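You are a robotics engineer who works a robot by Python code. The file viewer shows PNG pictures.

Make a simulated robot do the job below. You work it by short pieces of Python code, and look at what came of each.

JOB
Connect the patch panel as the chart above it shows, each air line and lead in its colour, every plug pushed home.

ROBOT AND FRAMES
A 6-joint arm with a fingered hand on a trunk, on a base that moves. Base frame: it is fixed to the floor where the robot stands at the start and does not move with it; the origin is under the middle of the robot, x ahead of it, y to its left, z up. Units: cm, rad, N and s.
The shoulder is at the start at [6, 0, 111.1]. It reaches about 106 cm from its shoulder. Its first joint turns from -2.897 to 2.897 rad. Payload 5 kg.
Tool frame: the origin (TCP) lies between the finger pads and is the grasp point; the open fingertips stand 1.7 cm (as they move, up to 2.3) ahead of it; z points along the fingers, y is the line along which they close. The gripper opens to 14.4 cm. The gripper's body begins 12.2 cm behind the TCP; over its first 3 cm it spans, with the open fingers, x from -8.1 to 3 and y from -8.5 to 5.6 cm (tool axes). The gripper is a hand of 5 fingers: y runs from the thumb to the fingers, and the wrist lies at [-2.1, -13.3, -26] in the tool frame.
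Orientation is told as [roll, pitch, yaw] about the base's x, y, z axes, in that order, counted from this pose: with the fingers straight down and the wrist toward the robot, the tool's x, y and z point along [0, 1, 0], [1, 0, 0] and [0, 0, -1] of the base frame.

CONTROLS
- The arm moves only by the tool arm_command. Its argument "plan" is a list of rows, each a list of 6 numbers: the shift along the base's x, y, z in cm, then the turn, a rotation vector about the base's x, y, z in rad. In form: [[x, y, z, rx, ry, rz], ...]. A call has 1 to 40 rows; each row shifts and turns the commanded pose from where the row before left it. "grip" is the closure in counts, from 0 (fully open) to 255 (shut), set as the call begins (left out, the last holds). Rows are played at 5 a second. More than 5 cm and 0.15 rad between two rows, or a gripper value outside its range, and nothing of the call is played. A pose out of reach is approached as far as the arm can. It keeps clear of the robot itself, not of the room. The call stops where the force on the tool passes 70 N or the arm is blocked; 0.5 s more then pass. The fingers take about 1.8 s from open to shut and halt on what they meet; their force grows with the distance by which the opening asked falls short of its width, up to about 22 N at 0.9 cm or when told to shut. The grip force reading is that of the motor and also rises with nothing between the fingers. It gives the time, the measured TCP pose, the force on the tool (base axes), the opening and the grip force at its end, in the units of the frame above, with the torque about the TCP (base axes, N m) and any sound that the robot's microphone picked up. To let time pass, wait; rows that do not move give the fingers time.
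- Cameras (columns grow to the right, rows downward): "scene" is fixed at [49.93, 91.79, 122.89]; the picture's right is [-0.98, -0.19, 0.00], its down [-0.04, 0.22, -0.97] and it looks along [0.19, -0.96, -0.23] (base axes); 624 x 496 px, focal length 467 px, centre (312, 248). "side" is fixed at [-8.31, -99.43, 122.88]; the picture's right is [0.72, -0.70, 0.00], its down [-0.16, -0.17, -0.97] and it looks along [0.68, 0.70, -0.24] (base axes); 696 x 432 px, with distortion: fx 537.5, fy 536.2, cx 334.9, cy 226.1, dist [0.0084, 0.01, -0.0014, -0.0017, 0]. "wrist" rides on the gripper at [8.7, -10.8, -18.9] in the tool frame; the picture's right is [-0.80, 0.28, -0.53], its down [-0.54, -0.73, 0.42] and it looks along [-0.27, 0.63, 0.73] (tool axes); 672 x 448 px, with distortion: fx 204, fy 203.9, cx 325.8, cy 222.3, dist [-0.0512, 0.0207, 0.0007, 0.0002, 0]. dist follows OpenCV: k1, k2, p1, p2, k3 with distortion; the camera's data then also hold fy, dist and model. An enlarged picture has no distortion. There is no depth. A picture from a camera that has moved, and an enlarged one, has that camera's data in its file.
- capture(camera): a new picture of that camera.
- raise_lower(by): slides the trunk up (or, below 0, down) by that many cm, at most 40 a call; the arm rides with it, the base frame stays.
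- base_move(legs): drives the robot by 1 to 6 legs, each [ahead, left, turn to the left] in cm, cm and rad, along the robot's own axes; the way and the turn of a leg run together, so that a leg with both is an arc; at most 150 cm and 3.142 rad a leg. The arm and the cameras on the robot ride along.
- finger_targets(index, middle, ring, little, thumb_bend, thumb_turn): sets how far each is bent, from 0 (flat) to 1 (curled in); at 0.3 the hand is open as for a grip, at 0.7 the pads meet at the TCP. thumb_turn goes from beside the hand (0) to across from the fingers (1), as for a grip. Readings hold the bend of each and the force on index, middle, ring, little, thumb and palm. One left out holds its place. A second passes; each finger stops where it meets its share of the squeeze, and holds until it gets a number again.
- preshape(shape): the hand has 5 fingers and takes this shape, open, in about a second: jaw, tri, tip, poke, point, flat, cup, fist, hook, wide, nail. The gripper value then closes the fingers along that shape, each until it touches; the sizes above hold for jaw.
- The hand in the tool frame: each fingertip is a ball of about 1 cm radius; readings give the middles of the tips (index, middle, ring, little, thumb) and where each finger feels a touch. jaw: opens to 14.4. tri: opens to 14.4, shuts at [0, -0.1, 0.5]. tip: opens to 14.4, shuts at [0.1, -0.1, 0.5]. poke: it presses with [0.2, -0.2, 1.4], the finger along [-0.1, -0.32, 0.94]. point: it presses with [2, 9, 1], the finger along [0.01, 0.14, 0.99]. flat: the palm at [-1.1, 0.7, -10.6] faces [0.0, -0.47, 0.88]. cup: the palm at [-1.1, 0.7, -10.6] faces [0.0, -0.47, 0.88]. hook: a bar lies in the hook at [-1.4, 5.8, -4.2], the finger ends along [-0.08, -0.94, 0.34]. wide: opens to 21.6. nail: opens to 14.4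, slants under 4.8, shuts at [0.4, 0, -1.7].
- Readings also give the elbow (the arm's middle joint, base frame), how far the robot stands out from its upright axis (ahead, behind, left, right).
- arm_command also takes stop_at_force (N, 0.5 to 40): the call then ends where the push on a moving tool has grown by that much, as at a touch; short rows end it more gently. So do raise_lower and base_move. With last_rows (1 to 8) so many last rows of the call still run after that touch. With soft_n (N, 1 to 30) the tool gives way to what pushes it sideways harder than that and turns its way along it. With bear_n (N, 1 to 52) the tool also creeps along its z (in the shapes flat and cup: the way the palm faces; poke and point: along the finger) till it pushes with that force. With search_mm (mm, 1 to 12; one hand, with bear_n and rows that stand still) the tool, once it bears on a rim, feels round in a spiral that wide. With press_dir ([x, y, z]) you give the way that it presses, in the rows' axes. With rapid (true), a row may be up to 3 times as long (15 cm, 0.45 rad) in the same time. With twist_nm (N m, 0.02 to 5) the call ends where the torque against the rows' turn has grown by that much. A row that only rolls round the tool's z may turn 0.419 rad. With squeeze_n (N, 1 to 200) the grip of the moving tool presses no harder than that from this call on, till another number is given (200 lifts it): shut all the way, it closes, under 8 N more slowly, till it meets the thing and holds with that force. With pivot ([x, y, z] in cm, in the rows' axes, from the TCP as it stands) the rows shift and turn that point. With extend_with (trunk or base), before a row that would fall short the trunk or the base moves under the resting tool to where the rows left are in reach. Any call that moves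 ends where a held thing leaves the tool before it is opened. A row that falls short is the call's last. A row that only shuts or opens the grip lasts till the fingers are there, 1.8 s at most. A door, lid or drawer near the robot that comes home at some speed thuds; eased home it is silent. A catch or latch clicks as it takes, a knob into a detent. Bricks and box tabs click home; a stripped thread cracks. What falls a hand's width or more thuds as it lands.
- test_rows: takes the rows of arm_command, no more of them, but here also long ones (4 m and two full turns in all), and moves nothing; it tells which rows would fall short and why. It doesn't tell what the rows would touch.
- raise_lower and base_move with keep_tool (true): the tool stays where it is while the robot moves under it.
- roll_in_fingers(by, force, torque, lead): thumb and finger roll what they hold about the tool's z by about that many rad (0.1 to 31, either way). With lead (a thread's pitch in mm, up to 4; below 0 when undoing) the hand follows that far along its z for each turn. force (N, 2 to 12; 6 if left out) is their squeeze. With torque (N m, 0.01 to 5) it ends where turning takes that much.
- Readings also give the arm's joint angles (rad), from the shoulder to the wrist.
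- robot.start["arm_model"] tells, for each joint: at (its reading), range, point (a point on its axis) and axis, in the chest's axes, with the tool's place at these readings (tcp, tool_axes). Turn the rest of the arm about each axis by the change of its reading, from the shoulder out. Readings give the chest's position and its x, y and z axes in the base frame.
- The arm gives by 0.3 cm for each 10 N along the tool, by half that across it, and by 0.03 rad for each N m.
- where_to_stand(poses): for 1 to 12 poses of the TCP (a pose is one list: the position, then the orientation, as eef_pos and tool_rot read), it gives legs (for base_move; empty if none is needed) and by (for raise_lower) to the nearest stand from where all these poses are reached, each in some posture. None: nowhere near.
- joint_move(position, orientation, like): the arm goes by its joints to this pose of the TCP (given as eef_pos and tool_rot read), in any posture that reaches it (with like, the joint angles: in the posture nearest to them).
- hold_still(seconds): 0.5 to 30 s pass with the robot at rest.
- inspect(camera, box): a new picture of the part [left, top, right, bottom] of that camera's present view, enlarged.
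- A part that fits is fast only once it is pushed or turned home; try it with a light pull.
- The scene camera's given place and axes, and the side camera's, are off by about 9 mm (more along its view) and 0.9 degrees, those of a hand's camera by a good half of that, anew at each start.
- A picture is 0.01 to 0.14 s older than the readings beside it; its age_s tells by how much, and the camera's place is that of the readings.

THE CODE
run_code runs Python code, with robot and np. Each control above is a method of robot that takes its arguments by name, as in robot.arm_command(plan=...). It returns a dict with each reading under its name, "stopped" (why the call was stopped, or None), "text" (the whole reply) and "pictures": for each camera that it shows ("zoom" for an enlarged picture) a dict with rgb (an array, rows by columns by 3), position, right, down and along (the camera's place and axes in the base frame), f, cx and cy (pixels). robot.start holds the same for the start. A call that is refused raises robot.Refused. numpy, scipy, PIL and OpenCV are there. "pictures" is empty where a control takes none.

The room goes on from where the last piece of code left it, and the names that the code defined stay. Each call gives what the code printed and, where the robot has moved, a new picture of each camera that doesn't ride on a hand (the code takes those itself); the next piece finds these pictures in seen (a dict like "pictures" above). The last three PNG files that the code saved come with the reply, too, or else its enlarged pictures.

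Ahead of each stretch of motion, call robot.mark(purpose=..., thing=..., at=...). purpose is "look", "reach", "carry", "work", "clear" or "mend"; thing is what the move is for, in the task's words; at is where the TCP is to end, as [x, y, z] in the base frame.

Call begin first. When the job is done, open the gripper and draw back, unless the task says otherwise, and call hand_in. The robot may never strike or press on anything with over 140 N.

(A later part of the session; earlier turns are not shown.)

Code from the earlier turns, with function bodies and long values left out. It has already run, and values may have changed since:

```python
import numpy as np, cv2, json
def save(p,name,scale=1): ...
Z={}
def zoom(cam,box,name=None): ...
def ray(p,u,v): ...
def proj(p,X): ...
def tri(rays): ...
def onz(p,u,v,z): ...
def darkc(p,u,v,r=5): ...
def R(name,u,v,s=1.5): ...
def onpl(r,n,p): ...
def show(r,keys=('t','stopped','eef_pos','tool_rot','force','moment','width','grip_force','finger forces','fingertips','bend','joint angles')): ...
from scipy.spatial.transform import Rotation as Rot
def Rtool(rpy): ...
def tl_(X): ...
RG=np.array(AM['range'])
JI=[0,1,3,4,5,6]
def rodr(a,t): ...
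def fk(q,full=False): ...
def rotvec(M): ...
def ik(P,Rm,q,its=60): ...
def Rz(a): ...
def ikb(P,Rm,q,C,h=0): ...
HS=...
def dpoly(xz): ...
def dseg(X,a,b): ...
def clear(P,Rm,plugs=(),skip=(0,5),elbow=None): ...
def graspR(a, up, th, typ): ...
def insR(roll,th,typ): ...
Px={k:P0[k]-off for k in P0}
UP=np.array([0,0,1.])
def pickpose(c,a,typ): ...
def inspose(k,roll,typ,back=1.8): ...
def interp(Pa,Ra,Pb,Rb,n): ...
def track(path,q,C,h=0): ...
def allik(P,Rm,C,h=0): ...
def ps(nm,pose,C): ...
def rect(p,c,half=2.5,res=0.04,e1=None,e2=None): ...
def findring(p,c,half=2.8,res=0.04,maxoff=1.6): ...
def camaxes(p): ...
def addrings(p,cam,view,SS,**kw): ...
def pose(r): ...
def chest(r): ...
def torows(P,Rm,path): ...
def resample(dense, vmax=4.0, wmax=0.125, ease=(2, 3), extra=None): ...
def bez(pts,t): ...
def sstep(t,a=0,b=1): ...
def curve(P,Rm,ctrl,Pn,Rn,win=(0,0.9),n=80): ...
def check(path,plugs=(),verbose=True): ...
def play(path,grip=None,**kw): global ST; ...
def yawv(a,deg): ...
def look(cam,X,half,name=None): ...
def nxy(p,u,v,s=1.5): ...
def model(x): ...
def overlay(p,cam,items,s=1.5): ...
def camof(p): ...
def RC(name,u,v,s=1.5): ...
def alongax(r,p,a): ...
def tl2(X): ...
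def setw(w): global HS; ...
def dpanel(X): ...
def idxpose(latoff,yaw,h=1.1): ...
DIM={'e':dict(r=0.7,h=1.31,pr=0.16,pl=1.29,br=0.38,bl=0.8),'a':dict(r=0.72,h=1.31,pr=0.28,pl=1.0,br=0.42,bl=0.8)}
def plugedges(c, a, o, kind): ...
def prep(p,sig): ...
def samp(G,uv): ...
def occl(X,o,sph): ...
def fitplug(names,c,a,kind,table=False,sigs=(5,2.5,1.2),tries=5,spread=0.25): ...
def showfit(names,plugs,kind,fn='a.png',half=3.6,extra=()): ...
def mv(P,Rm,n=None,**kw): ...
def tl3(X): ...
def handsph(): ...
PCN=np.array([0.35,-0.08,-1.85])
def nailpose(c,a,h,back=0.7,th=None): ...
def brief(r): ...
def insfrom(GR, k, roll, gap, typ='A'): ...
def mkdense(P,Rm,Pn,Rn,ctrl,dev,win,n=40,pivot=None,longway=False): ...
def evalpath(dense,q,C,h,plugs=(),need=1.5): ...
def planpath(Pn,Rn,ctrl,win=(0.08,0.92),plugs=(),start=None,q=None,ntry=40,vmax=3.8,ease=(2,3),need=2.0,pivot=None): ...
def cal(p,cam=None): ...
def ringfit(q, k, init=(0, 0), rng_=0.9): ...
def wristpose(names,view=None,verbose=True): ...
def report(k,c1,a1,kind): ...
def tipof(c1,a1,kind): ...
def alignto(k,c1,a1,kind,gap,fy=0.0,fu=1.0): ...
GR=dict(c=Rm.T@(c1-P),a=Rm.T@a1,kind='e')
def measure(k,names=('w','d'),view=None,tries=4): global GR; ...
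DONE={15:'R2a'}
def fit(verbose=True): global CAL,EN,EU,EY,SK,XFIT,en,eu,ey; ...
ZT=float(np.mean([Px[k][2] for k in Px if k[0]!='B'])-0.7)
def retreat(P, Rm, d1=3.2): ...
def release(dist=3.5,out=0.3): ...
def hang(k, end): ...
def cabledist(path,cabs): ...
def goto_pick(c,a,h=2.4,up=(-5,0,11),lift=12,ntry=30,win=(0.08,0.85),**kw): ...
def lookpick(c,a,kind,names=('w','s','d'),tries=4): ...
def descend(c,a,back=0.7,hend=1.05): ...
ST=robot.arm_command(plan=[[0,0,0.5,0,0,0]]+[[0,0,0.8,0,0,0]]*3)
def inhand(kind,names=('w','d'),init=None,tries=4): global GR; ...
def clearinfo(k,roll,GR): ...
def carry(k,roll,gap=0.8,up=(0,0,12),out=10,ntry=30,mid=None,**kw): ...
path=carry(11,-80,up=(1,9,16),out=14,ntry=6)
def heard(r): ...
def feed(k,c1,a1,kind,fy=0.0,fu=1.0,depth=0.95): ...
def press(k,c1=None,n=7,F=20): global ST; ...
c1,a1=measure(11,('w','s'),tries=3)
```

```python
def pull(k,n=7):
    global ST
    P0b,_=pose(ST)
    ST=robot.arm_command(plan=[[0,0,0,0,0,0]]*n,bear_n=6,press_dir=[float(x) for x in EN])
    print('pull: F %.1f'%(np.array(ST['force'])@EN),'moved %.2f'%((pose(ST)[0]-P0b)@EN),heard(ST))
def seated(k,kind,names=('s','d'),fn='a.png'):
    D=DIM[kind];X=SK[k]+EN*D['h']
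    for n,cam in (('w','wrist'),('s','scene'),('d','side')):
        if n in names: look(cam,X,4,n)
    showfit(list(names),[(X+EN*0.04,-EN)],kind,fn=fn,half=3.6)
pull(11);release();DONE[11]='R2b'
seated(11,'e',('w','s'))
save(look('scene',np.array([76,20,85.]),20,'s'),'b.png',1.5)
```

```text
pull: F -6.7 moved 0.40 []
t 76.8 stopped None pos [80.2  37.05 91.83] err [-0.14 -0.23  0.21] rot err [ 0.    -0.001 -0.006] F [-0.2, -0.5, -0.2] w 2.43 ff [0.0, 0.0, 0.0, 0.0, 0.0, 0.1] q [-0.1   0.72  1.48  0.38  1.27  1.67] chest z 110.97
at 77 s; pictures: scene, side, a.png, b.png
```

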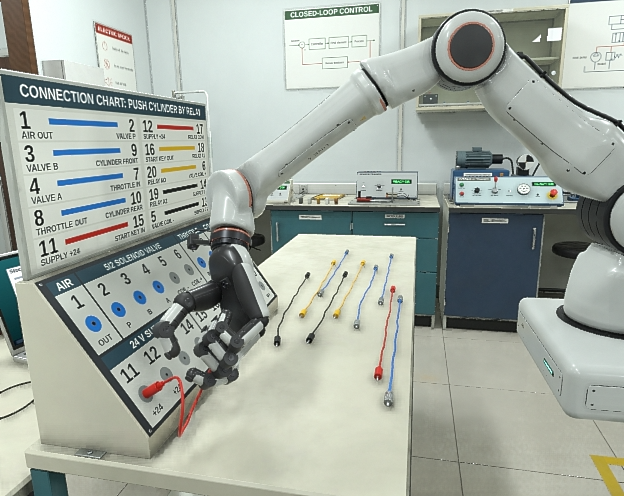

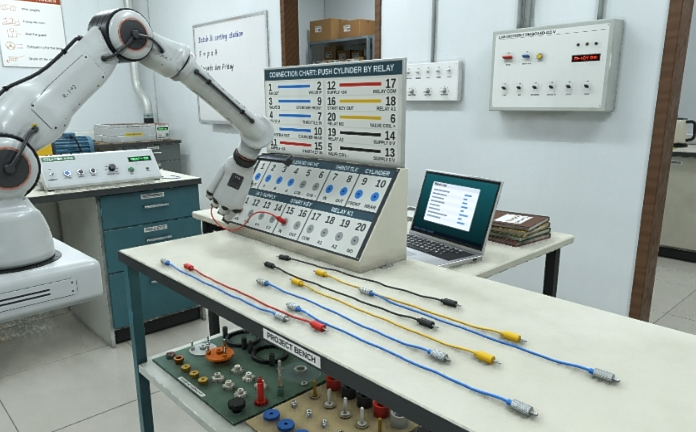

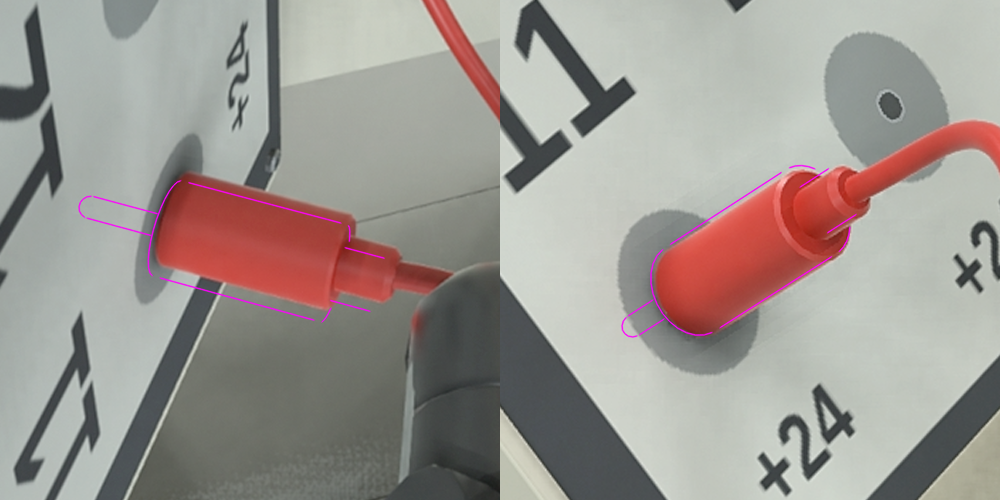

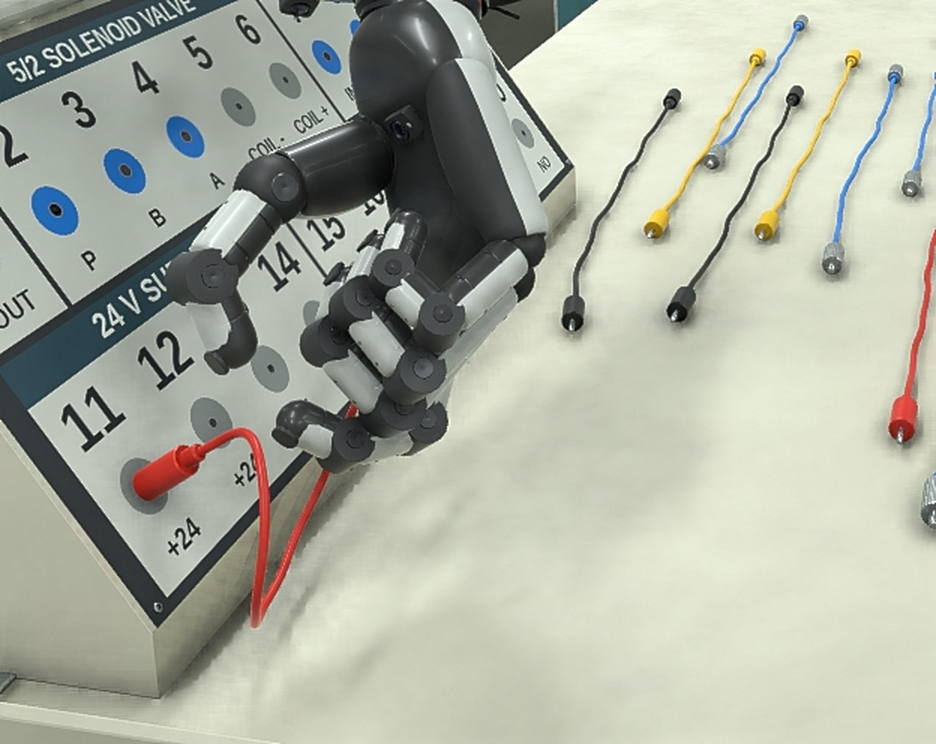

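```python
def locate(c,a,kind,names=('s','d'),tries=6,spread=0.25):
    for n,cam in (('w','wrist'),('s','scene'),('d','side')):
        if n in names: look(cam,c,4,n)
    c,a,s=fitplug(list(names),c,a,kind,table=True,tries=tries,spread=spread,sigs=(3.5,2,1.2));showfit(list(names),[(c,a)],kind,half=6)
    print('plug',c,a,'yaw %.1f'%np.degrees(np.arctan2(a[1],a[0])),'score %.0f'%s);return c,a
c,a=locate([74.6,5.4,82.7],[-0.247,0.969,0],'e')
lat=np.cross(a,UP)
def idxpose(X,yaw,th,h):
    Rm=graspR(yawv([0,1,0],yaw),UP,np.radians(th),'A');X=np.array(X,float);X[2]=ZT+h
    return X-Rm@HS[0,:3],Rm
setw(3.3)
for th in (15,25,32):
  for yaw in (-20,-30,-40):
    P,Rm=idxpose(c-a*0.8+lat*1.85,yaw,th,1.45);X=P+HS[:,:3]@Rm.T;d=dpanel(X)-HS[:,3]
    dk=dseg(X,c-a*1.3,c+a*2.6)-HS[:,3]-0.7;dk1=dseg(X,Px['K1a']-[0,2,0],Px['K1a']+[0,2.6,0])-HS[:,3]-0.7
    print(th,yaw,'panel',d[[0,1,2,10,12,15]].round(2),'thumb',X[5].round(1),'to K2a',dk[[5,6]].round(1),'to K1a',dk1.min().round(1),dk1.argmin())
setw(2.4)
for x in (74,73.5,73,72.5):
  for yaw in (10,0,-10):
    P,Rm=nailpose([x,5.4,0],yawv([0,1,0],yaw),1.3);X=P+HS[:,:3]@Rm.T;d=dpanel(X)-HS[:,3];dk1=dseg(X,Px['K1a']-[0,2,0],Px['K1a']+[0,1.3,0])-HS[:,3]-0.7;dk2=dseg(X,Px['K1a'],Px['K1a']+[0,2.6,0])-HS[:,3]-0.16
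    print(x,yaw,'panel',d[[1,2,10,12,15]].round(2),'K1a body',dk1.min().round(2),'pin',dk2.min().round(2))
```

```text
plug [74.41   5.478 82.695] [-0.219  0.976  0.   ] yaw 102.6 score 121
15 -20 panel [ 3.14  0.68 -0.    2.14  3.62  6.08] thumb [71.4  6.8 83.7] to K2a [1.2 3.5] to K1a 0.3 6
15 -30 panel [3.14 0.84 0.3  2.63 4.45 7.28] thumb [71.8  7.6 83.7] to K2a [0.7 3.1] to K1a 1.5 6
15 -40 panel [3.14 1.06 0.69 3.13 5.24 8.35] thumb [72.3  8.4 83.7] to K2a [0.2 2.8] to K1a 2.8 16
25 -20 panel [3.14 0.71 0.06 2.18 3.68 6.07] thumb [71.4  6.8 83.7] to K2a [1.2 3.6] to K1a 0.1 6
25 -30 panel [3.14 0.88 0.44 2.75 4.57 7.35] thumb [71.8  7.6 83.7] to K2a [0.7 3.1] to K1a 1.4 6
25 -40 panel [3.14 1.12 0.9  3.31 5.41 8.5 ] thumb [72.3  8.4 83.7] to K2a [0.2 2.8] to K1a 1.5 16
32 -20 panel [3.14 0.73 0.07 2.23 3.72 6.11] thumb [71.4  6.7 83.6] to K2a [1.2 3.6] to K1a 0.0 6
32 -30 panel [3.14 0.91 0.5  2.84 4.63 7.42] thumb [71.8  7.6 83.6] to K2a [0.7 3.1] to K1a 1.2 16
32 -40 panel [3.14 1.16 1.   3.44 5.49 8.59] thumb [72.3  8.4 83.6] to K2a [0.2 2.8] to K1a 0.5 16
74 10 panel [ 0.59 -0.93  0.25  0.57  1.41] K1a body -0.51 pin 0.03
74 0 panel [ 0.63 -0.74  0.8   1.54  2.95] K1a body -0.7 pin -0.16
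74 -10 panel [ 0.81 -0.38  1.49  2.61  4.55] K1a body -0.66 pin -0.24
73.5 10 panel [ 1.09 -0.52  0.75  1.07  1.91] K1a body -0.83 pin -0.29
73.5 0 panel [ 1.13 -0.33  1.3   2.04  3.45] K1a body -0.95 pin -0.41
73.5 -10 panel [1.31 0.03 1.99 3.11 5.05] K1a body -0.85 pin -0.44
73 10 panel [ 1.59 -0.11  1.25  1.57  2.41] K1a body -0.99 pin -0.45
73 0 panel [1.63 0.08 1.8  2.54 3.95] K1a body -0.99 pin -0.45
73 -10 panel [1.81 0.44 2.49 3.61 5.55] K1a body -0.84 pin -0.43
72.5 10 panel [2.09 0.3  1.75 2.07 2.91] K1a body -0.94 pin -0.4
72.5 0 panel [2.13 0.49 2.3  3.04 4.45] K1a body -0.82 pin -0.28
72.5 -10 panel [2.31 0.85 2.99 4.11 6.05] K1a body -0.64 pin -0.21
at 77 s; pictures: a.png
```

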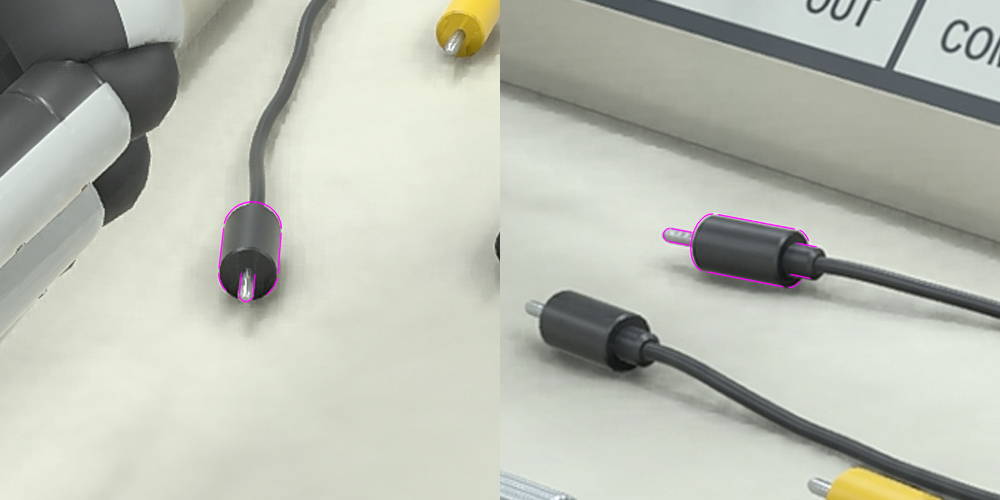

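```python
GN=dict(c=np.array([0.68,-0.08,-0.85]),a=np.array([np.cos(np.radians(30.5)),0,np.sin(np.radians(30.5))]),kind='e')
poses={'K1a':nailpose(Px['K1a'],[0,1,0],1.3),'K2a':nailpose([72.8,5.4,0],[0,1,0],1.3),'Y1a':nailpose(Px['Y1a'],[0,1,0],1.3),'Y2a':nailpose(Px['Y2a'],[0,1,0],1.3),'B3a':nailpose(Px['B3a'],[0,1,0],1.3),'R1a':nailpose(Px['R1a'],[0,1,0],1.3),'B1a':nailpose(Px['B1a'],[0,1,0],1.3),'B2a':nailpose(Px['B2a'],[0,1,0],1.3),'B4a':nailpose(Px['B4a'],[0,1,0],1.3)}
for nm,pos,yw in [('K1b',(66.5,-45.3),0),('K2b',(78.2,-42.7),2),('Y1b',(63.5,-39),-10),('Y2b',(72.3,-54.5),-3),('B3b',(59,-43),-15),('B4b',(71,-42),-12),('B2b',(58,-24),-30),('R1b',(60,-3),-28),('R1b_',(52.5,-27),-12),('B1b',(60,5),-35)]:
    poses[nm]=nailpose([*pos,0],yawv([0,-1,0],yw),1.3)
for k in (19,14,13,12,17,20): poses['%d L'%k]=insfrom(GN,k,75,-1.5);poses['%d R'%k]=insfrom(GN,k,-90,-1.5)
for k in (1,3,5,7,10): poses['%d L'%k]=insfrom(GN,k,75,-1.5);poses['%d R'%k]=insfrom(GN,k,-105,-1.5)
stands=[np.array([12.3,-17,111.]),np.array([12.3,-12,105.])]
for nm,pp in poses.items():
    print(nm.ljust(5),' | '.join(' '.join(str(s[[3,4,5,6]].round(2)) for s in allik(*pp,Cc)).ljust(56) for Cc in stands))
X=[onz(cal(robot.start['pictures']['side']),*q,82.0) for q in [(119,251),(300,339),(480,431)]];print(X)
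```

```text
K1a   [ 2.33  2.28  0.66 -2.23] [ 2.33 -0.53 -0.66  1.25]      | [ 2.37  1.92  0.59 -1.93] [ 2.37 -0.92 -0.59  1.51]     
K2a   [ 2.18  2.25  0.57 -2.12] [ 2.18 -0.6  -0.57  1.32]      | [ 2.22  1.9   0.53 -1.82] [ 2.22 -0.97 -0.53  1.59]     
Y1a   [ 2.4   1.77  0.8  -2.2 ] [ 2.4  -0.96 -0.8   1.36]      | [ 2.37  1.42  0.8  -1.9 ] [ 2.37 -1.31 -0.8   1.66]     
Y2a   [ 2.17  1.72  0.72 -2.  ] [ 2.17 -1.05 -0.72  1.51]      | [ 2.16  1.4   0.75 -1.74] [ 2.16 -1.36 -0.75  1.79]     
B3a                                                            |                                                         
R1a                                                            |                                                         
B1a   [ 2.46  0.57 -0.7   0.86]                                |                                                         
B2a   [ 2.5   1.34  0.93 -2.28] [ 2.5  -1.31 -0.93  1.35]      | [ 2.42  1.02  1.01 -2.02] [ 2.42 -1.58 -1.01  1.66]     
B4a   [ 2.03  1.25  0.88 -1.9 ] [ 2.03 -1.43 -0.88  1.71]      | [ 1.95  1.    0.97 -1.72] [ 1.95 -1.62 -0.97  1.94]     
K1b   [ 1.41 -1.11  1.74  2.86]                                | [ 1.38 -1.19  1.82  2.72]                               
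K2b   [ 0.77 -1.29  2.14  2.52]                                | [ 0.74 -1.39  2.22  2.36]                               
Y1b   [ 1.46 -0.99  1.82  2.98]                                | [ 1.45 -1.09  1.92  2.84]                               
Y2b   [ 0.9  -1.26  1.99  2.56]                                | [ 0.8  -1.36  2.1   2.37]                               
B3b                                                            | [ 1.53 -1.07  1.86  2.87]                               
B4b   [ 1.02 -1.14  2.1   2.75] [ 1.02 -2.84 -2.1   1.04]      | [ 0.98 -1.26  2.21  2.58] [ 0.98 -2.83 -2.21  1.01]     
B2b   [ 1.57 -0.66  1.86 -2.99] [ 1.57 -2.62 -1.86  1.33]      | [ 1.59 -2.62 -1.98  1.33]                               
R1b   [ 1.33 -0.51  2.01 -2.85] [ 1.33 -2.31 -2.01  1.63]      | [ 1.43 -0.61  2.1  -2.94] [ 1.43 -2.32 -2.1   1.63]     
R1b_                                                           |                                                         
B1b   [ 1.19 -0.39  2.06 -2.71] [ 1.19 -2.14 -2.06  1.82]      | [ 1.31 -0.48  2.13 -2.8 ] [ 1.31 -2.15 -2.13  1.82]     
19 L  [ 1.49 -2.28  2.07  1.46] [ 1.49  2.27 -2.07 -0.28]      | [ 1.67 -2.31  2.01  1.49] [ 1.66  2.17 -2.01 -0.32]     
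19 R  [1.6  0.48 1.33 1.34] [ 1.6  -1.91 -1.33 -1.05]          | [1.56 0.35 1.49 1.33] [ 1.56 -1.93 -1.49 -0.95]         
14 L                                                           | [ 0.47 -2.46  2.41  0.63] [ 0.47  2.51 -2.41 -0.68]     
14 R  [1.47 0.73 1.03 1.73] [ 1.47 -1.86 -1.03 -0.85]          | [1.53 0.63 1.15 1.73] [ 1.53 -1.89 -1.15 -0.79]         
13 L                                                           |                                                         
13 R  [1.38 0.74 1.   1.84] [ 1.38 -1.87 -1.   -0.77]          | [1.45 0.65 1.1  1.83] [ 1.45 -1.9  -1.1  -0.72]         
12 L                                                           |                                                         
12 R  [1.26 0.72 0.97 1.95] [ 1.26 -1.91 -0.97 -0.67]          | [1.36 0.65 1.06 1.93] [ 1.36 -1.92 -1.06 -0.64]         
17 L  [ 1.13 -2.29  2.21  1.19] [ 1.13  2.42 -2.21 -0.39]      | [ 1.38 -2.28  2.15  1.26] [ 1.38  2.35 -2.15 -0.39]     
17 R  [1.62 0.62 1.19 1.48] [ 1.62 -1.87 -1.19 -1.01]          | [1.61 0.49 1.33 1.48] [ 1.61 -1.9  -1.33 -0.91]         
20 L  [ 1.62 -2.31  2.01  1.57] [ 1.62  2.17 -2.01 -0.23]      | [ 1.77 -2.35  1.95  1.58] [ 1.77  2.07 -1.95 -0.28]     
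20 R  [1.56 0.4  1.41 1.28] [ 1.56 -1.94 -1.41 -1.06]          | [1.5  0.27 1.58 1.26] [ 1.5  -1.93 -1.58 -0.95]         
1 L                                                            |                                                         
1 R   [0.98 0.86 0.98 2.1 ] [ 0.98 -1.76 -0.98 -0.52]          | [1.09 0.8  1.06 2.08] [ 1.08 -1.77 -1.06 -0.49]         
3 L                                                            |                                                         
3 R   [1.26 0.91 1.06 1.85] [ 1.26 -1.66 -1.06 -0.72]          | [1.3  0.81 1.17 1.87] [ 1.3  -1.69 -1.17 -0.63]         
5 L                                                            | [ 0.57 -2.39  2.21  0.68] [ 0.57  2.32 -2.21 -0.89]     
5 R   [1.41 0.86 1.19 1.68] [ 1.41 -1.63 -1.19 -0.81]          | [1.41 0.74 1.32 1.7 ] [ 1.41 -1.66 -1.32 -0.7 ]         
7 L   [ 0.94 -2.33  2.14  0.99] [ 0.94  2.29 -2.14 -0.68]      | [ 1.17 -2.31  2.06  1.05] [ 1.17  2.22 -2.06 -0.7 ]     
7 R   [1.46 0.74 1.34 1.53] [ 1.46 -1.64 -1.35 -0.85]          | [1.42 0.62 1.49 1.55] [ 1.42 -1.66 -1.49 -0.73]         
10 L  [ 1.47 -2.32  1.93  1.37] [ 1.47  2.07 -1.93 -0.52]      | [ 1.59 -2.34  1.85  1.38] [ 1.59  1.97 -1.85 -0.6 ]     
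10 R  [1.37 0.52 1.61 1.35] [ 1.37 -1.66 -1.61 -0.83]          | [1.27 0.4  1.78 1.36] [ 1.27 -1.64 -1.78 -0.67]         
[array([48.228, 44.668, 82.   ]), array([ 47.016, -32.802,  82.   ]), array([ 45.694, -68.719,  82.   ])]
at 77 s; pictures: none, as the robot has not moved
```

```python
def ikpos(X,q,pivot):
    q=np.array(q,float)
    for it in range(25):
        p,r,pts,axs=fk(q,True);pp=p+r@pivot;e=X-pp
        if np.linalg.norm(e)<2e-3: break
        J=np.cross(axs[:3],pp-pts[:3]).T;dq=J.T@np.linalg.solve(J@J.T+1e-1*np.eye(3),e)
        m=np.abs(dq).max()
        if m>0.3:dq*=0.3/m
        q[[0,1,3]]+=dq;q=np.clip(q,RG[:,0],RG[:,1])
    return q,np.linalg.norm(e)
def jdense(q1,q2,P,Rm,Pn,Rn,ctrl,dev,win,n):
    C,h=chest(ST);out=[];qs=[];q=np.array(q1,float);A_=P+Rm@PCN;B_=Pn+Rn@PCN;emax=0
    e0=rotvec(Rm@(Rz(h)@fk(q1)[1]).T)
    for t in np.linspace(0,1,n):
        u=np.clip((t-win[0])/(win[1]-win[0]),0,1);u=0.5*u+0.5*sstep(u)
        q[4:]=q1[4:]+(q2[4:]-q1[4:])*u+np.array(dev)*np.sin(np.pi*u)
        X=bez([A_]+list(ctrl)+[B_],t);q,e=ikpos(Rz(-h)@(X-C),q,PCN);emax=max(emax,e)
        Rr=Rot.from_rotvec(e0*(1-sstep(t,0,0.3))).as_matrix()@Rz(h)@fk(q)[1];out.append((X-Rr@PCN,Rr));qs.append(q.copy())
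    out[-1]=(Pn,Rn)
    return out,np.array(qs),emax
def jplan(Pn,Rn,ctrl,sign,win=(0.0,1.0),ntry=60,need=2.0,vmax=3.8,ease=(2,3),cabs=()):
    P,Rm=pose(ST);C,h=chest(ST);q1=np.array(ST['joint angles'],float)
    sols=[s for s in allik(Pn,Rn,C,h) if np.sign(s[5])==sign]
    if not sols: print('no such posture');return None
    q2=sols[0];rng=np.random.default_rng(0)
    def f(dev):
        dense,qs,e=jdense(q1,q2,P,Rm,Pn,Rn,ctrl,dev,win,26)
        if e>0.05: return 1e3+e
        mc=np.array([min(clear(a,b,list(DONE),skip=(0,5,1,6),elbow=C+Rz(h)@fk(q,True)[2][2])) for (a,b),q in zip(dense,qs)])
        n=len(mc);ii=np.arange(n);req=np.minimum(need,np.minimum(mc[0]+0.2*ii,mc[-1]+0.2*(n-1-ii)))
        dq=np.abs(np.diff(qs,axis=0)).max(1);dr=np.array([np.linalg.norm(rotvec(b[1]@a[1].T)) for a,b in zip(dense[:-1],dense[1:])])
        marg=np.minimum(qs-RG[:,0],RG[:,1]-qs)[:,JI].min(1)
        return np.maximum(dq/0.28,dr/0.125).sum()+0.5*(dr/0.125).sum()+3*np.clip(req-mc,0,None).sum()+50*np.clip(0.08-marg,0,None).sum()
    best=(f(np.zeros(3)),np.zeros(3))
    for i in range(ntry):
        dev=best[1]+rng.normal(0,0.4 if i<ntry/2 else 0.15,3);c_=f(dev)
        if c_<best[0]: best=(c_,dev)
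    dense,qs,e=jdense(q1,q2,P,Rm,Pn,Rn,ctrl,best[1],win,160)
    cl=np.array([clear(a,b,list(DONE),elbow=C+Rz(h)@fk(q,True)[2][2]) for (a,b),q in zip(dense,qs)])
    path=resample(dense,vmax=vmax,ease=ease,extra=np.abs(np.diff(qs,axis=0)).max(1)/0.28)
    print('jplan cost %.1f'%best[0],'dev',best[1].round(2),'rows',len(path),'clear',cl.min(0).round(1),'from',q1[JI].round(2),'to',q2[JI].round(2),'|',robot.test_rows(plan=torows(P,Rm,path))['text'].split('\n')[0])
    return path
SH=np.array([3.0,-25.0,0]);setw(2.5)
Pn,Rn=nailpose(Px['K1a']+[-2,0,0],[0,1,0],11);Pn=Pn-SH;P,Rm=pose(ST)
path=jplan(Pn,Rn,[P+Rm@PCN+[-6,0,7],Pn+Rn@PCN+[2,0,4]],-1)
print(np.array([P+Rm@PCN for P,Rm in path])[::2].round(1))
```

```text
jplan cost 30.1 dev [ 0.36  0.29 -0.16] rows 23 clear [5.2 4.4 2.6] from [-0.1   0.72  1.48  0.38  1.27  1.67] to [-0.01  0.17  2.43 -1.06 -0.54  1.66] | every row is in reach
[[78.8 35.3 93.5]
 [75.6 34.4 95.8]
 [73.2 33.3 96.6]
 [71.4 32.4 96.9]
 [70.  31.6 96.9]
 [68.8 30.8 96.7]
 [67.6 30.1 96.5]
 [66.5 29.4 96.1]
 [65.4 28.8 95.5]
 [64.3 28.1 94.8]
 [63.3 27.7 93.7]
 [62.9 27.6 93. ]]
at 77 s; pictures: scene, side
```

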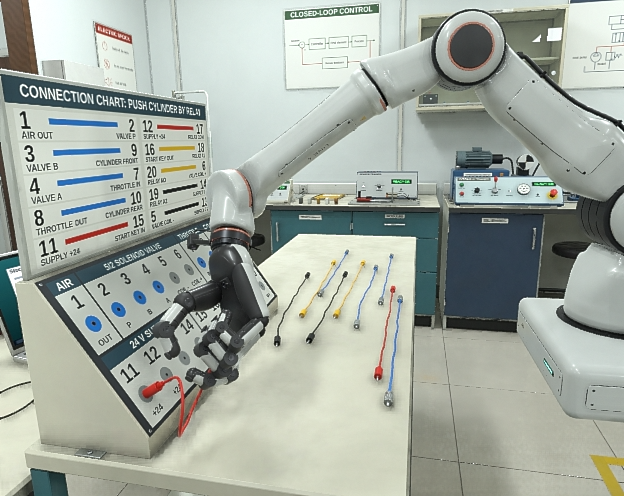

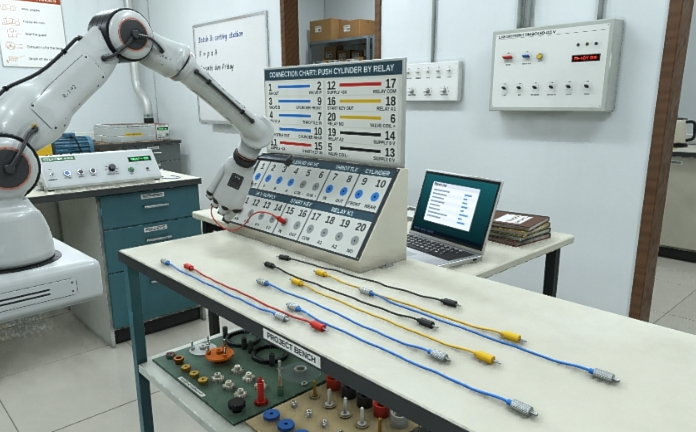

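```python
robot.mark(purpose='reach',thing='black lead plug',at=[67.9,3.2,82.0])
t_=ST['t'];play(path);print(ST['t']-t_,ST['text'])
```

```text
t 81.9 stopped None pos [62.83 28.16 91.24] err [-0.13 -0.14 -0.  ] rot err [-0.003  0.001 -0.003] F [-0.2, -0.7, -0.5] w 2.43 ff [0.1, 0.0, 0.0, 0.0, 0.0, 0.0] q [-0.01  0.17  2.43 -1.05 -0.53  1.66] chest z 111.13
5.1000000000000085 t: 81.9
eef_pos: [62.83, 28.16, 91.24]
tool_rot: [0.556, 0.001, -0.003]
force: [-0.2, -0.7, -0.5]
moment: [0.02, 0.01, 0.0]
width: 2.43
grip_force: 0.0
shape: nail
bend: [0.72, 0.93, 0.95, 0.96, 0.48, 1.0]
finger forces: [0.1, 0.0, 0.0, 0.0, 0.0, 0.0]
fingertips: [[0.4, 2.22, -1.59], [-1.15, -0.58, -6.64], [-3.49, -1.04, -7.81], [-5.12, -1.21, -8.78], [0.35, -2.23, -1.77]]
joint angles: [-0.012, 0.166, 0.0, 2.429, -1.054, -0.531, 1.656]
elbow: [24.87, 12.12, 145.35]
joints allow a turn about the tool's z of: [0.349, -4.538]
trunk travel left (down, up): [-52.0, 7.0]
robot x, y, heading: [8.94, 12.58, 0.001]
stands out: [62.0, 31.9, 31.9, 31.9]
chest position: [9.11, 12.43, 111.13]
chest axes: [[1.0, 0.0, -0.0007], [0.0, 1.0, -0.0005], [0.0007, 0.0005, 1.0]]
at 82 s; pictures: scene, side
```

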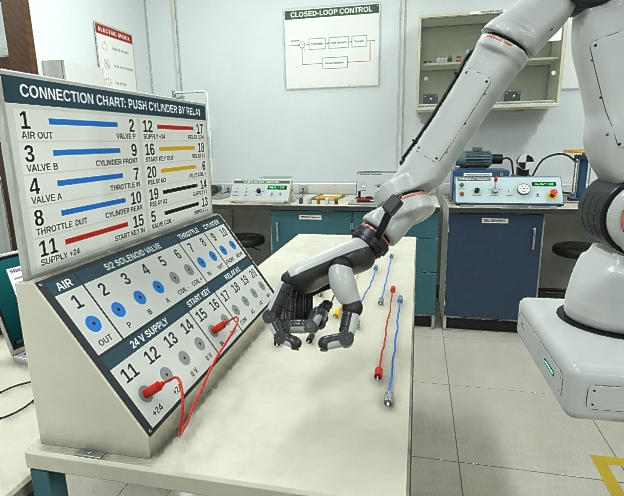

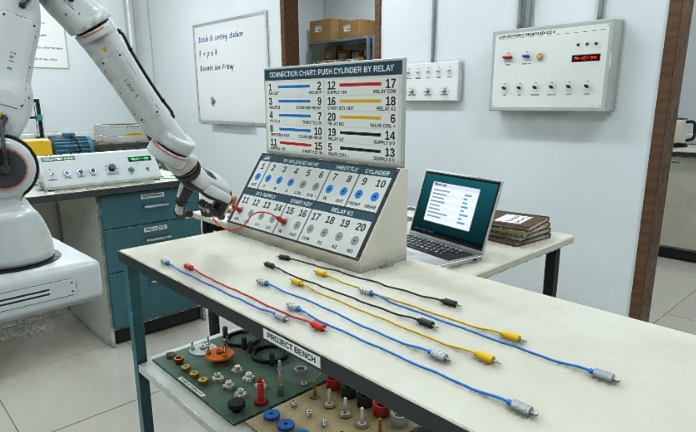

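```python
ST=robot.base_move(legs=[[3,-25,0]]);print(ST['text'])
c,a=locate(Px['K1a'],[0.03,1,0],'e',names=('w','s','d'),tries=4)
for i,b in enumerate([[150,100,330,220],[280,90,430,190]]): zoom('wrist',b,'wa%d'%i)
x=wristpose(['wa0','wa1'],'w7')
```

```text
t: 83.8
eef_pos: [65.96, 3.23, 91.25]
tool_rot: [0.556, 0.003, -0.005]
force: [0.2, -0.3, 0.1]
moment: [0.01, -0.02, 0.03]
width: 2.43
grip_force: 0.1
shape: nail
bend: [0.72, 0.93, 0.95, 0.96, 0.48, 1.0]
finger forces: [0.1, 0.1, 0.0, 0.0, 0.1, 0.0]
fingertips: [[0.4, 2.22, -1.59], [-1.15, -0.58, -6.64], [-3.49, -1.04, -7.81], [-5.12, -1.21, -8.78], [0.35, -2.23, -1.77]]
joint angles: [-0.012, 0.166, 0.0, 2.429, -1.052, -0.531, 1.656]
elbow: [27.78, -12.64, 145.05]
trunk travel left (down, up): [-52.0, 7.0]
robot x, y, heading: [11.88, -12.96, 0.002]
stands out: [62.0, 31.9, 31.9, 31.9]
chest position: [12.09, -12.64, 111.09]
chest axes: [[1.0, 0.0001, -0.0007], [-0.0001, 1.0, -0.0009], [0.0007, 0.0009, 1.0]]
plug [67.903  3.076 82.695] [0.039 0.999 0.   ] yaw 87.7 score 139
wrist rings [11, 12, 13, 14, 15, 16, 5, 6, 7, 8, 15, 16, 17] corr [ 0.028  0.087  0.071 -0.    -0.001 -0.001] res 0.008019910384339468
at 84 s; pictures: scene, side, a.png
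```

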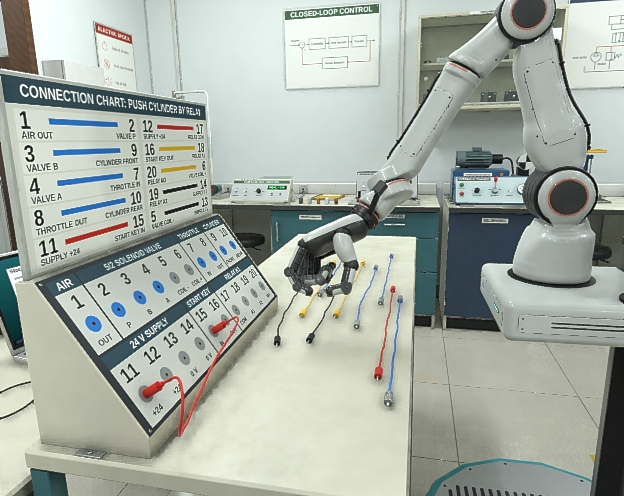

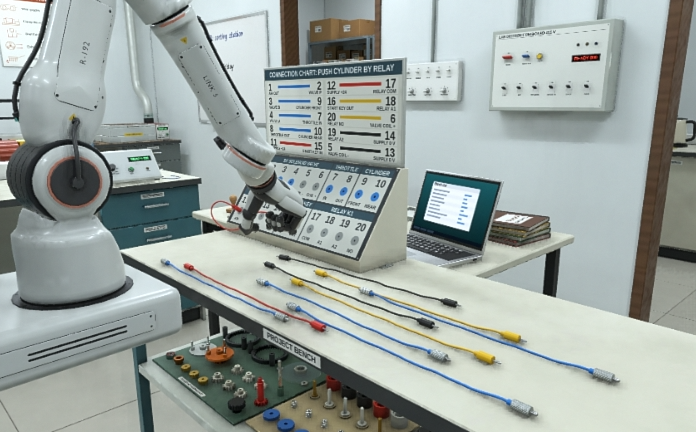

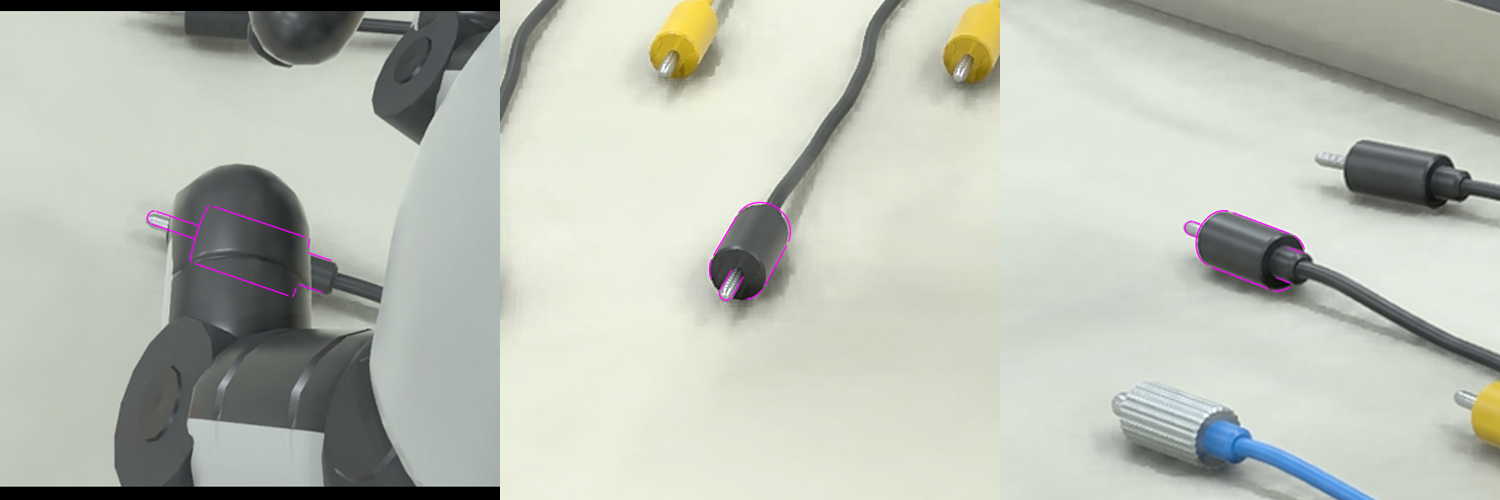

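```python
BACK=0.78
def down_to(c,a,h=2.3):
    P,Rm=pose(ST);Pn,Rn=nailpose(c,a,h,BACK);setw(2.5)
    path=resample(curve(P,Rm,[Pn+[0,0,(P[2]-Pn[2])*0.7]],Pn,Rn,win=(0,0.7)),vmax=2.5);check(path,list(DONE));play(path)
def land(c,a,n=6,F=3):
    global ST
    P,Rm=pose(ST);Pn,Rn=nailpose(c,a,1.3,BACK);d=Pn-P;d[2]=0;rv=rotvec(Rn@Rm.T)
    rows=[list(np.r_[d/2,rv/2])]*2+[[0]*6]*(n-2)
    ST=robot.arm_command(plan=[[float(x) for x in r] for r in rows],bear_n=F,press_dir=[0,0,-1]);P,Rm=pose(ST);X=P+Rm@PCN
    print('landed h %.2f'%(X[2]-ZT),'along %.2f lat %.2f'%((X-c)@a,(X-c)@np.cross(a,UP)),'F',ST['force'],'ff',ST['finger forces'],'touch',ST.get('touch'));return X[2]-ZT
def shut(F=3):
    global ST
    ST=robot.arm_command(plan=[[0]*6]*3,grip=255,squeeze_n=5,bear_n=F,press_dir=[0,0,-1]);brief(ST)
robot.mark(purpose='reach',thing='black lead plug',at=[float(x) for x in nailpose(c,a,1.3)[0]])
down_to(c,a);c,a=lookpick(c,a,'e',('w','s'),tries=3)
h=land(c,a)
if h<1.55:
    shut();inhand('e',('w','s'),tries=3)
```

```text
rows 6 ikerr 0.000 max dq 0.12 clear table/panel/plugs [ 1.4  5.  14.5] end q [-0.01  0.46  2.36 -0.64 -0.66  1.29]
t 85.4 stopped None pos [67.76  2.87 82.6 ] err [-0.22 -0.11  0.06] rot err [-0.001 -0.001  0.003] F [0.5, -1.2, 1.1] w 2.43 ff [0.0, 0.1, 0.0, 0.0, 0.1, 0.0] q [-0.02  0.45  2.36 -0.64 -0.66  1.29] chest z 111.09
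plug [67.853  3.087 82.695] [0.062 0.998 0.   ] score 65 pinch rel (along,lat,h) [-0.91 -0.14  2.36] yaw off 1.5
landed h 1.70 along -0.81 lat 0.05 F [0.4, -1.0, 0.6] ff [0.0, 0.0, 0.1, 0.0, 0.0, 0.1] touch None
at 87 s; pictures: scene, side, a.png
```

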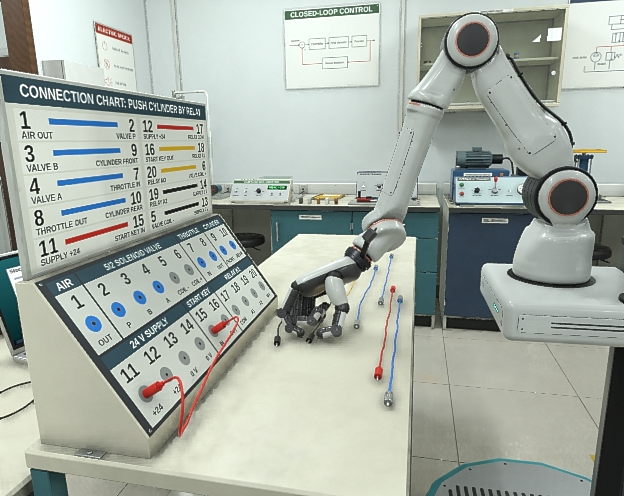

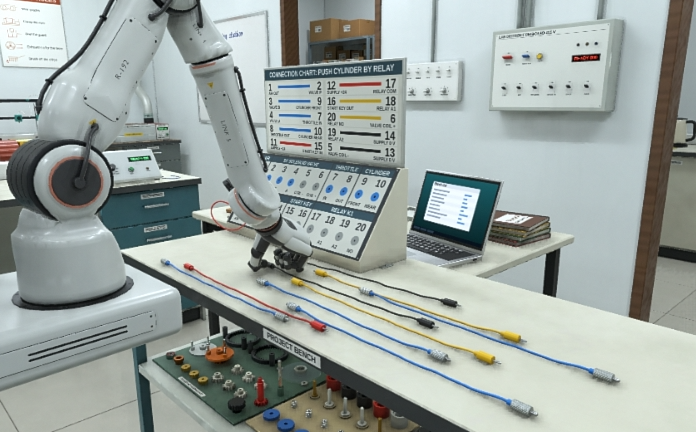

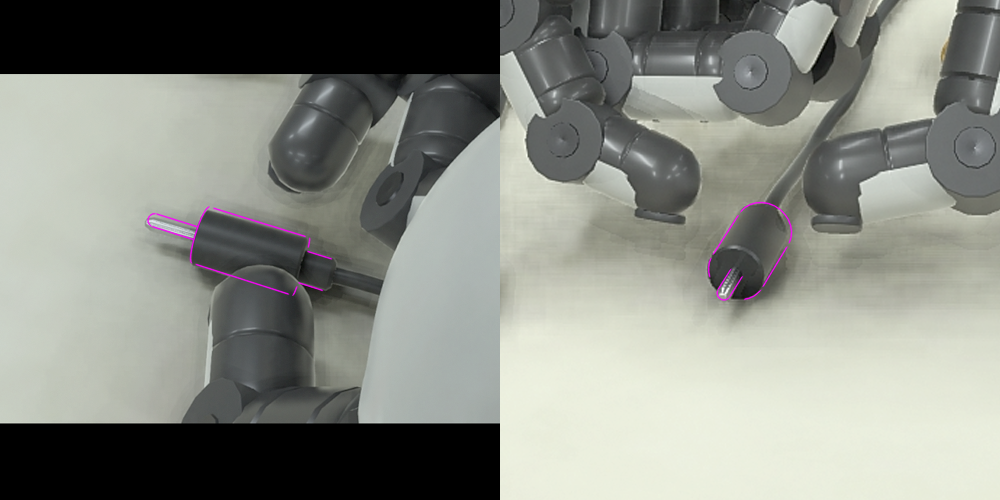

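```python
def land(c,a,n=7,F=3,hto=1.62):
    global ST
    P,Rm=pose(ST);Pn,Rn=nailpose(c,a,hto,BACK);d=Pn-P;dz=min(0,d[2]);d[2]=0;rv=rotvec(Rn@Rm.T)
    rows=[np.r_[d/2+[0,0,dz*0.25],rv/2]]*2+[np.r_[0,0,dz*0.25,0,0,0]]+[np.zeros(6)]*(n-3)
    ST=robot.arm_command(plan=[[float(x) for x in r] for r in rows],bear_n=F,press_dir=[0,0,-1]);P,Rm=pose(ST);X=P+Rm@PCN
    print('landed h %.2f'%(X[2]-ZT),'along %.2f lat %.2f'%((X-c)@a,(X-c)@np.cross(a,UP)),'F',ST['force'],ST.get('mean force'),'ff',ST['finger forces'],'touch',ST.get('touch'));return X[2]-ZT
def lookpick(c,a,kind,names=('w',),tries=4):
    look('wrist',c,4,'w')
    c,a,s=fitplug(['w'],c,a,kind,table=True,tries=tries,spread=0.15,sigs=(6,3,1.5));showfit(['w'],[(c,a)],kind,half=5,fn='p.png')
    P,Rm=pose(ST);X=P+Rm@PCN;print('plug',c,a,'score %.0f'%s,'pinch rel (along,lat,h)',np.array([(X-c)@a,(X-c)@np.cross(a,UP),X[2]-ZT]).round(2),'yaw off',np.degrees(Rm[:,1]@a).round(1))
    return c,a
ST=robot.arm_command(plan=[[0]*6]*5,bear_n=3,press_dir=[0,0,-1]);brief(ST);P,Rm=pose(ST);h=(P+Rm@PCN)[2]-ZT;print(h)
if h<1.5:
    shut();inhand('e',('w','s'),tries=4)
```

```text
{'t': 88.2, 'stopped': None, 'eef_pos': [67.95, 2.93, 81.48], 'force': [0.6, 0.6, 2.2], 'mean force': [0.15, 0.07, 0.35], 'width': 2.44, 'grip_force': 0.0, 'finger forces': [1.9, 0.0, 0.0, 0.0, 0.3, 0.1], 'touch': [[-0.32, 1.44, -0.69], None, None, None, None]} tips [0.39, 2.2, -1.58] [0.35, -2.23, -1.77] []
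1.242417061453395
{'t': 89.3, 'stopped': None, 'eef_pos': [67.9, 2.93, 81.46], 'force': [0.8, -0.6, 2.5], 'mean force': [-0.26, -0.08, 3.22], 'width': 0.98, 'grip_force': 4.7, 'finger forces': [0.9, 0.0, 0.1, 0.1, 2.8, 0.0], 'touch': [[0.25, 0.53, -1.37], None, None, None, [-0.24, -1.67, -1.0]]} tips [0.36, 1.45, -1.57] [0.45, -1.84, -1.85] []
in hand {'c': array([ 0.853, -0.178, -0.942]), 'a': array([ 0.861, -0.002,  0.508]), 'kind': 'e'} theta 30.5 ahead of balls 0.89 offset 0.53 score 68
at 90 s; pictures: scene, side, a.png
```

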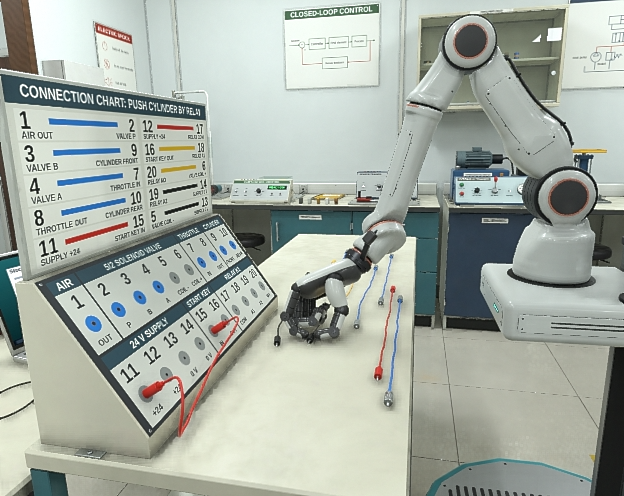

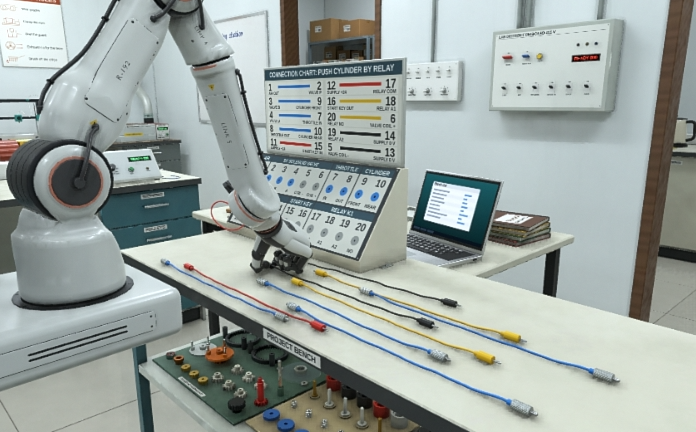

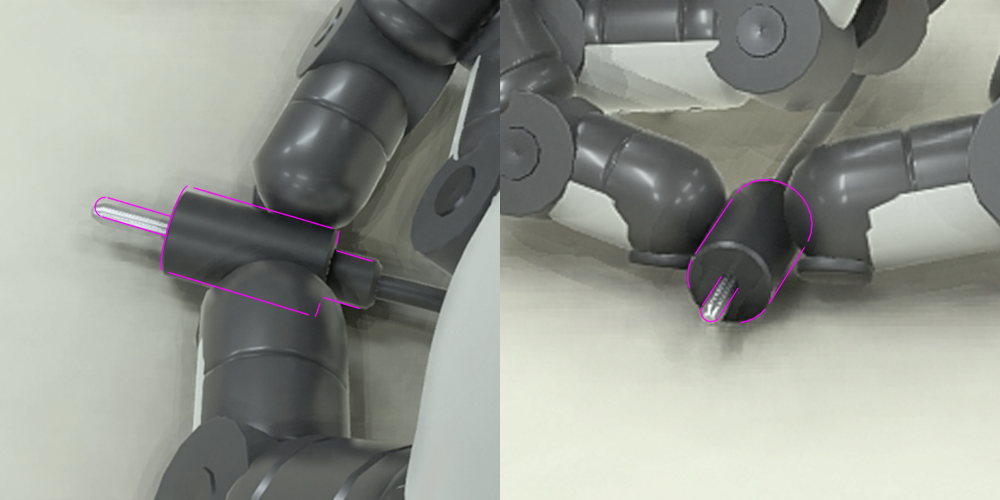

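```python
robot.mark(purpose='carry',thing='black lead plug to socket 19',at=[float(x) for x in insfrom(GR,19,75,0.8)[0]])
ST=robot.arm_command(plan=[[0,0,z,0,0,0] for z in (0.15,0.3,0.6,0.6,0.5,0.4)],grip=255,squeeze_n=200);brief(ST)
inhand('e',('w','s'),init=GR,tries=4)
```

```text
{'t': 91.1, 'stopped': None, 'eef_pos': [67.89, 3.05, 83.85], 'force': [0.0, 0.6, 0.0], 'mean force': None, 'width': 0.56, 'grip_force': 10.4, 'finger forces': [8.0, 0.0, 0.0, 0.0, 8.1, 0.1], 'touch': [[0.33, 0.43, -1.33], None, None, None, [0.34, -0.8, -1.38]]} tips [0.45, 1.19, -1.59] [0.31, -1.61, -1.83] []
in hand {'c': array([ 0.671,  0.062, -0.981]), 'a': array([ 0.858, -0.083,  0.508]), 'kind': 'e'} theta 30.6 ahead of balls 0.70 offset 0.58 score 79
at 91 s; pictures: scene, side, a.png
```

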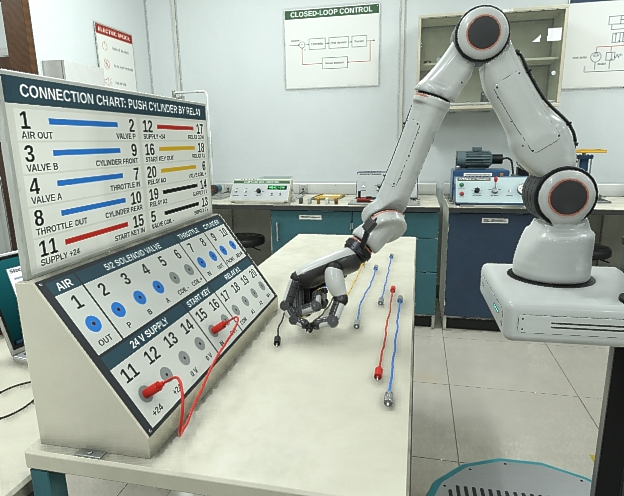

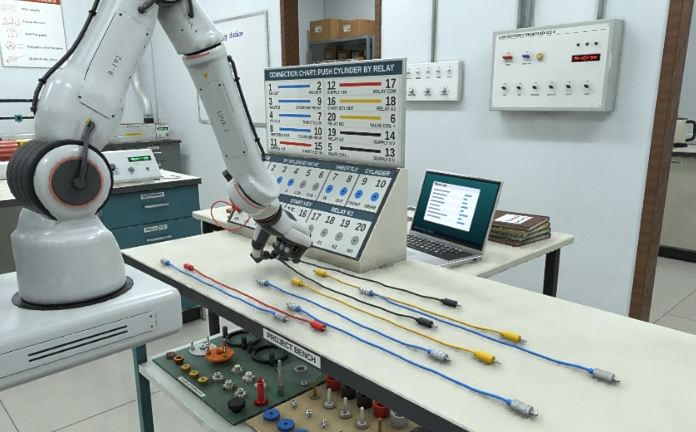

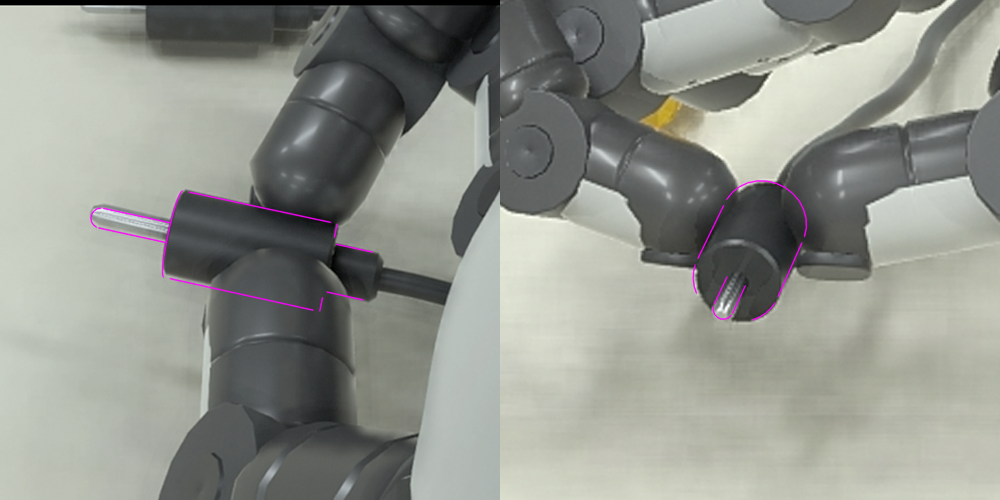

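```python
def GNOM(kind='e',th=31.0,ahead=0.85):
    t=np.radians(th);at=np.array([np.cos(t),-0.02,np.sin(t)]);wt=np.array([-np.sin(t),0,np.cos(t)])
    return dict(c=PCN+at*ahead+wt*0.68,a=at/np.linalg.norm(at),kind=kind)
def jcarry(k,roll,sign,gap=0.8,up=(0,0,10),out=9,mid=None,win=(0.03,0.95),**kw):
    Pi,Ri=insfrom(GR,k,roll,gap);P,Rm=pose(ST);setw(1.2)
    ctrl=[P+Rm@PCN+np.array(up)]+([] if mid is None else [np.array(m,float) for m in mid])+[Pi+Ri@PCN+EN*out+[0,0,2]]
    return jplan(Pi,Ri,ctrl,sign,win=win,**kw)
GR=GNOM('e');setw(1.2);clearinfo(19,75,GR)
path=jcarry(19,75,+1);print(np.array([P+Rm@PCN for P,Rm in path])[::3].round(1))
play(path);brief(ST)
c1,a1=measure(19,('w','d'),view='w8',tries=6)
```

```text
19 75 panel 0.6(1) cam 1.3 table 2.3(27) {} [-0.56  1.05  1.57 -2.3   2.03  1.56]  [-0.56  1.05  1.57  2.2  -2.03 -0.22]
jplan cost 21.9 dev [-0.31  0.21  0.49] rows 18 clear [2.8 3.1 2.8] from [-0.03  0.4   2.38 -0.63 -0.62  1.31] to [-0.58  0.99  1.65 -2.29  2.05  1.57] | every row is in reach
[[67.8  2.3 87. ]
 [68.7  1.1 92. ]
 [69.8 -0.3 94.1]
 [71.3 -1.8 95.2]
 [73.6 -3.5 95.2]
 [77.4 -5.1 93.2]]
t 95.2 stopped None pos [79.95 -7.15 90.87] err [ 0.22 -0.07  0.16] rot err [-0.006 -0.002  0.007] F [-0.8, 0.7, -0.7] w 0.44 ff [16.0, 0.0, 0.0, 0.0, 16.2, 0.1] q [-0.58  0.98  1.66 -2.3   2.05  1.57] chest z 111.14
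{'t': 95.2, 'stopped': None, 'eef_pos': [79.95, -7.15, 90.87], 'force': [-0.8, 0.7, -0.7], 'mean force': None, 'width': 0.44, 'grip_force': 9.6, 'finger forces': [16.0, 0.0, 0.0, 0.0, 16.2, 0.1], 'touch': [[0.33, 0.56, -1.22], None, None, None, [0.28, -0.82, -1.11]]} tips [0.49, 1.1, -1.64] [0.31, -1.61, -1.83] []
wrist rings [18, 19, 20, 8, 9, 10, 17, 18, 19, 20] corr [-0.12   0.088  0.002 -0.003  0.001  0.002] res 0.018492445163493798
tip (y,u,n) [-0.07  0.15  0.55] axis err deg (y,u) [ 0.7 -0.6] tool c [ 0.841 -0.164 -0.703] a [ 0.86  -0.034  0.51 ]
at 95 s; pictures: scene, side, a.png
```

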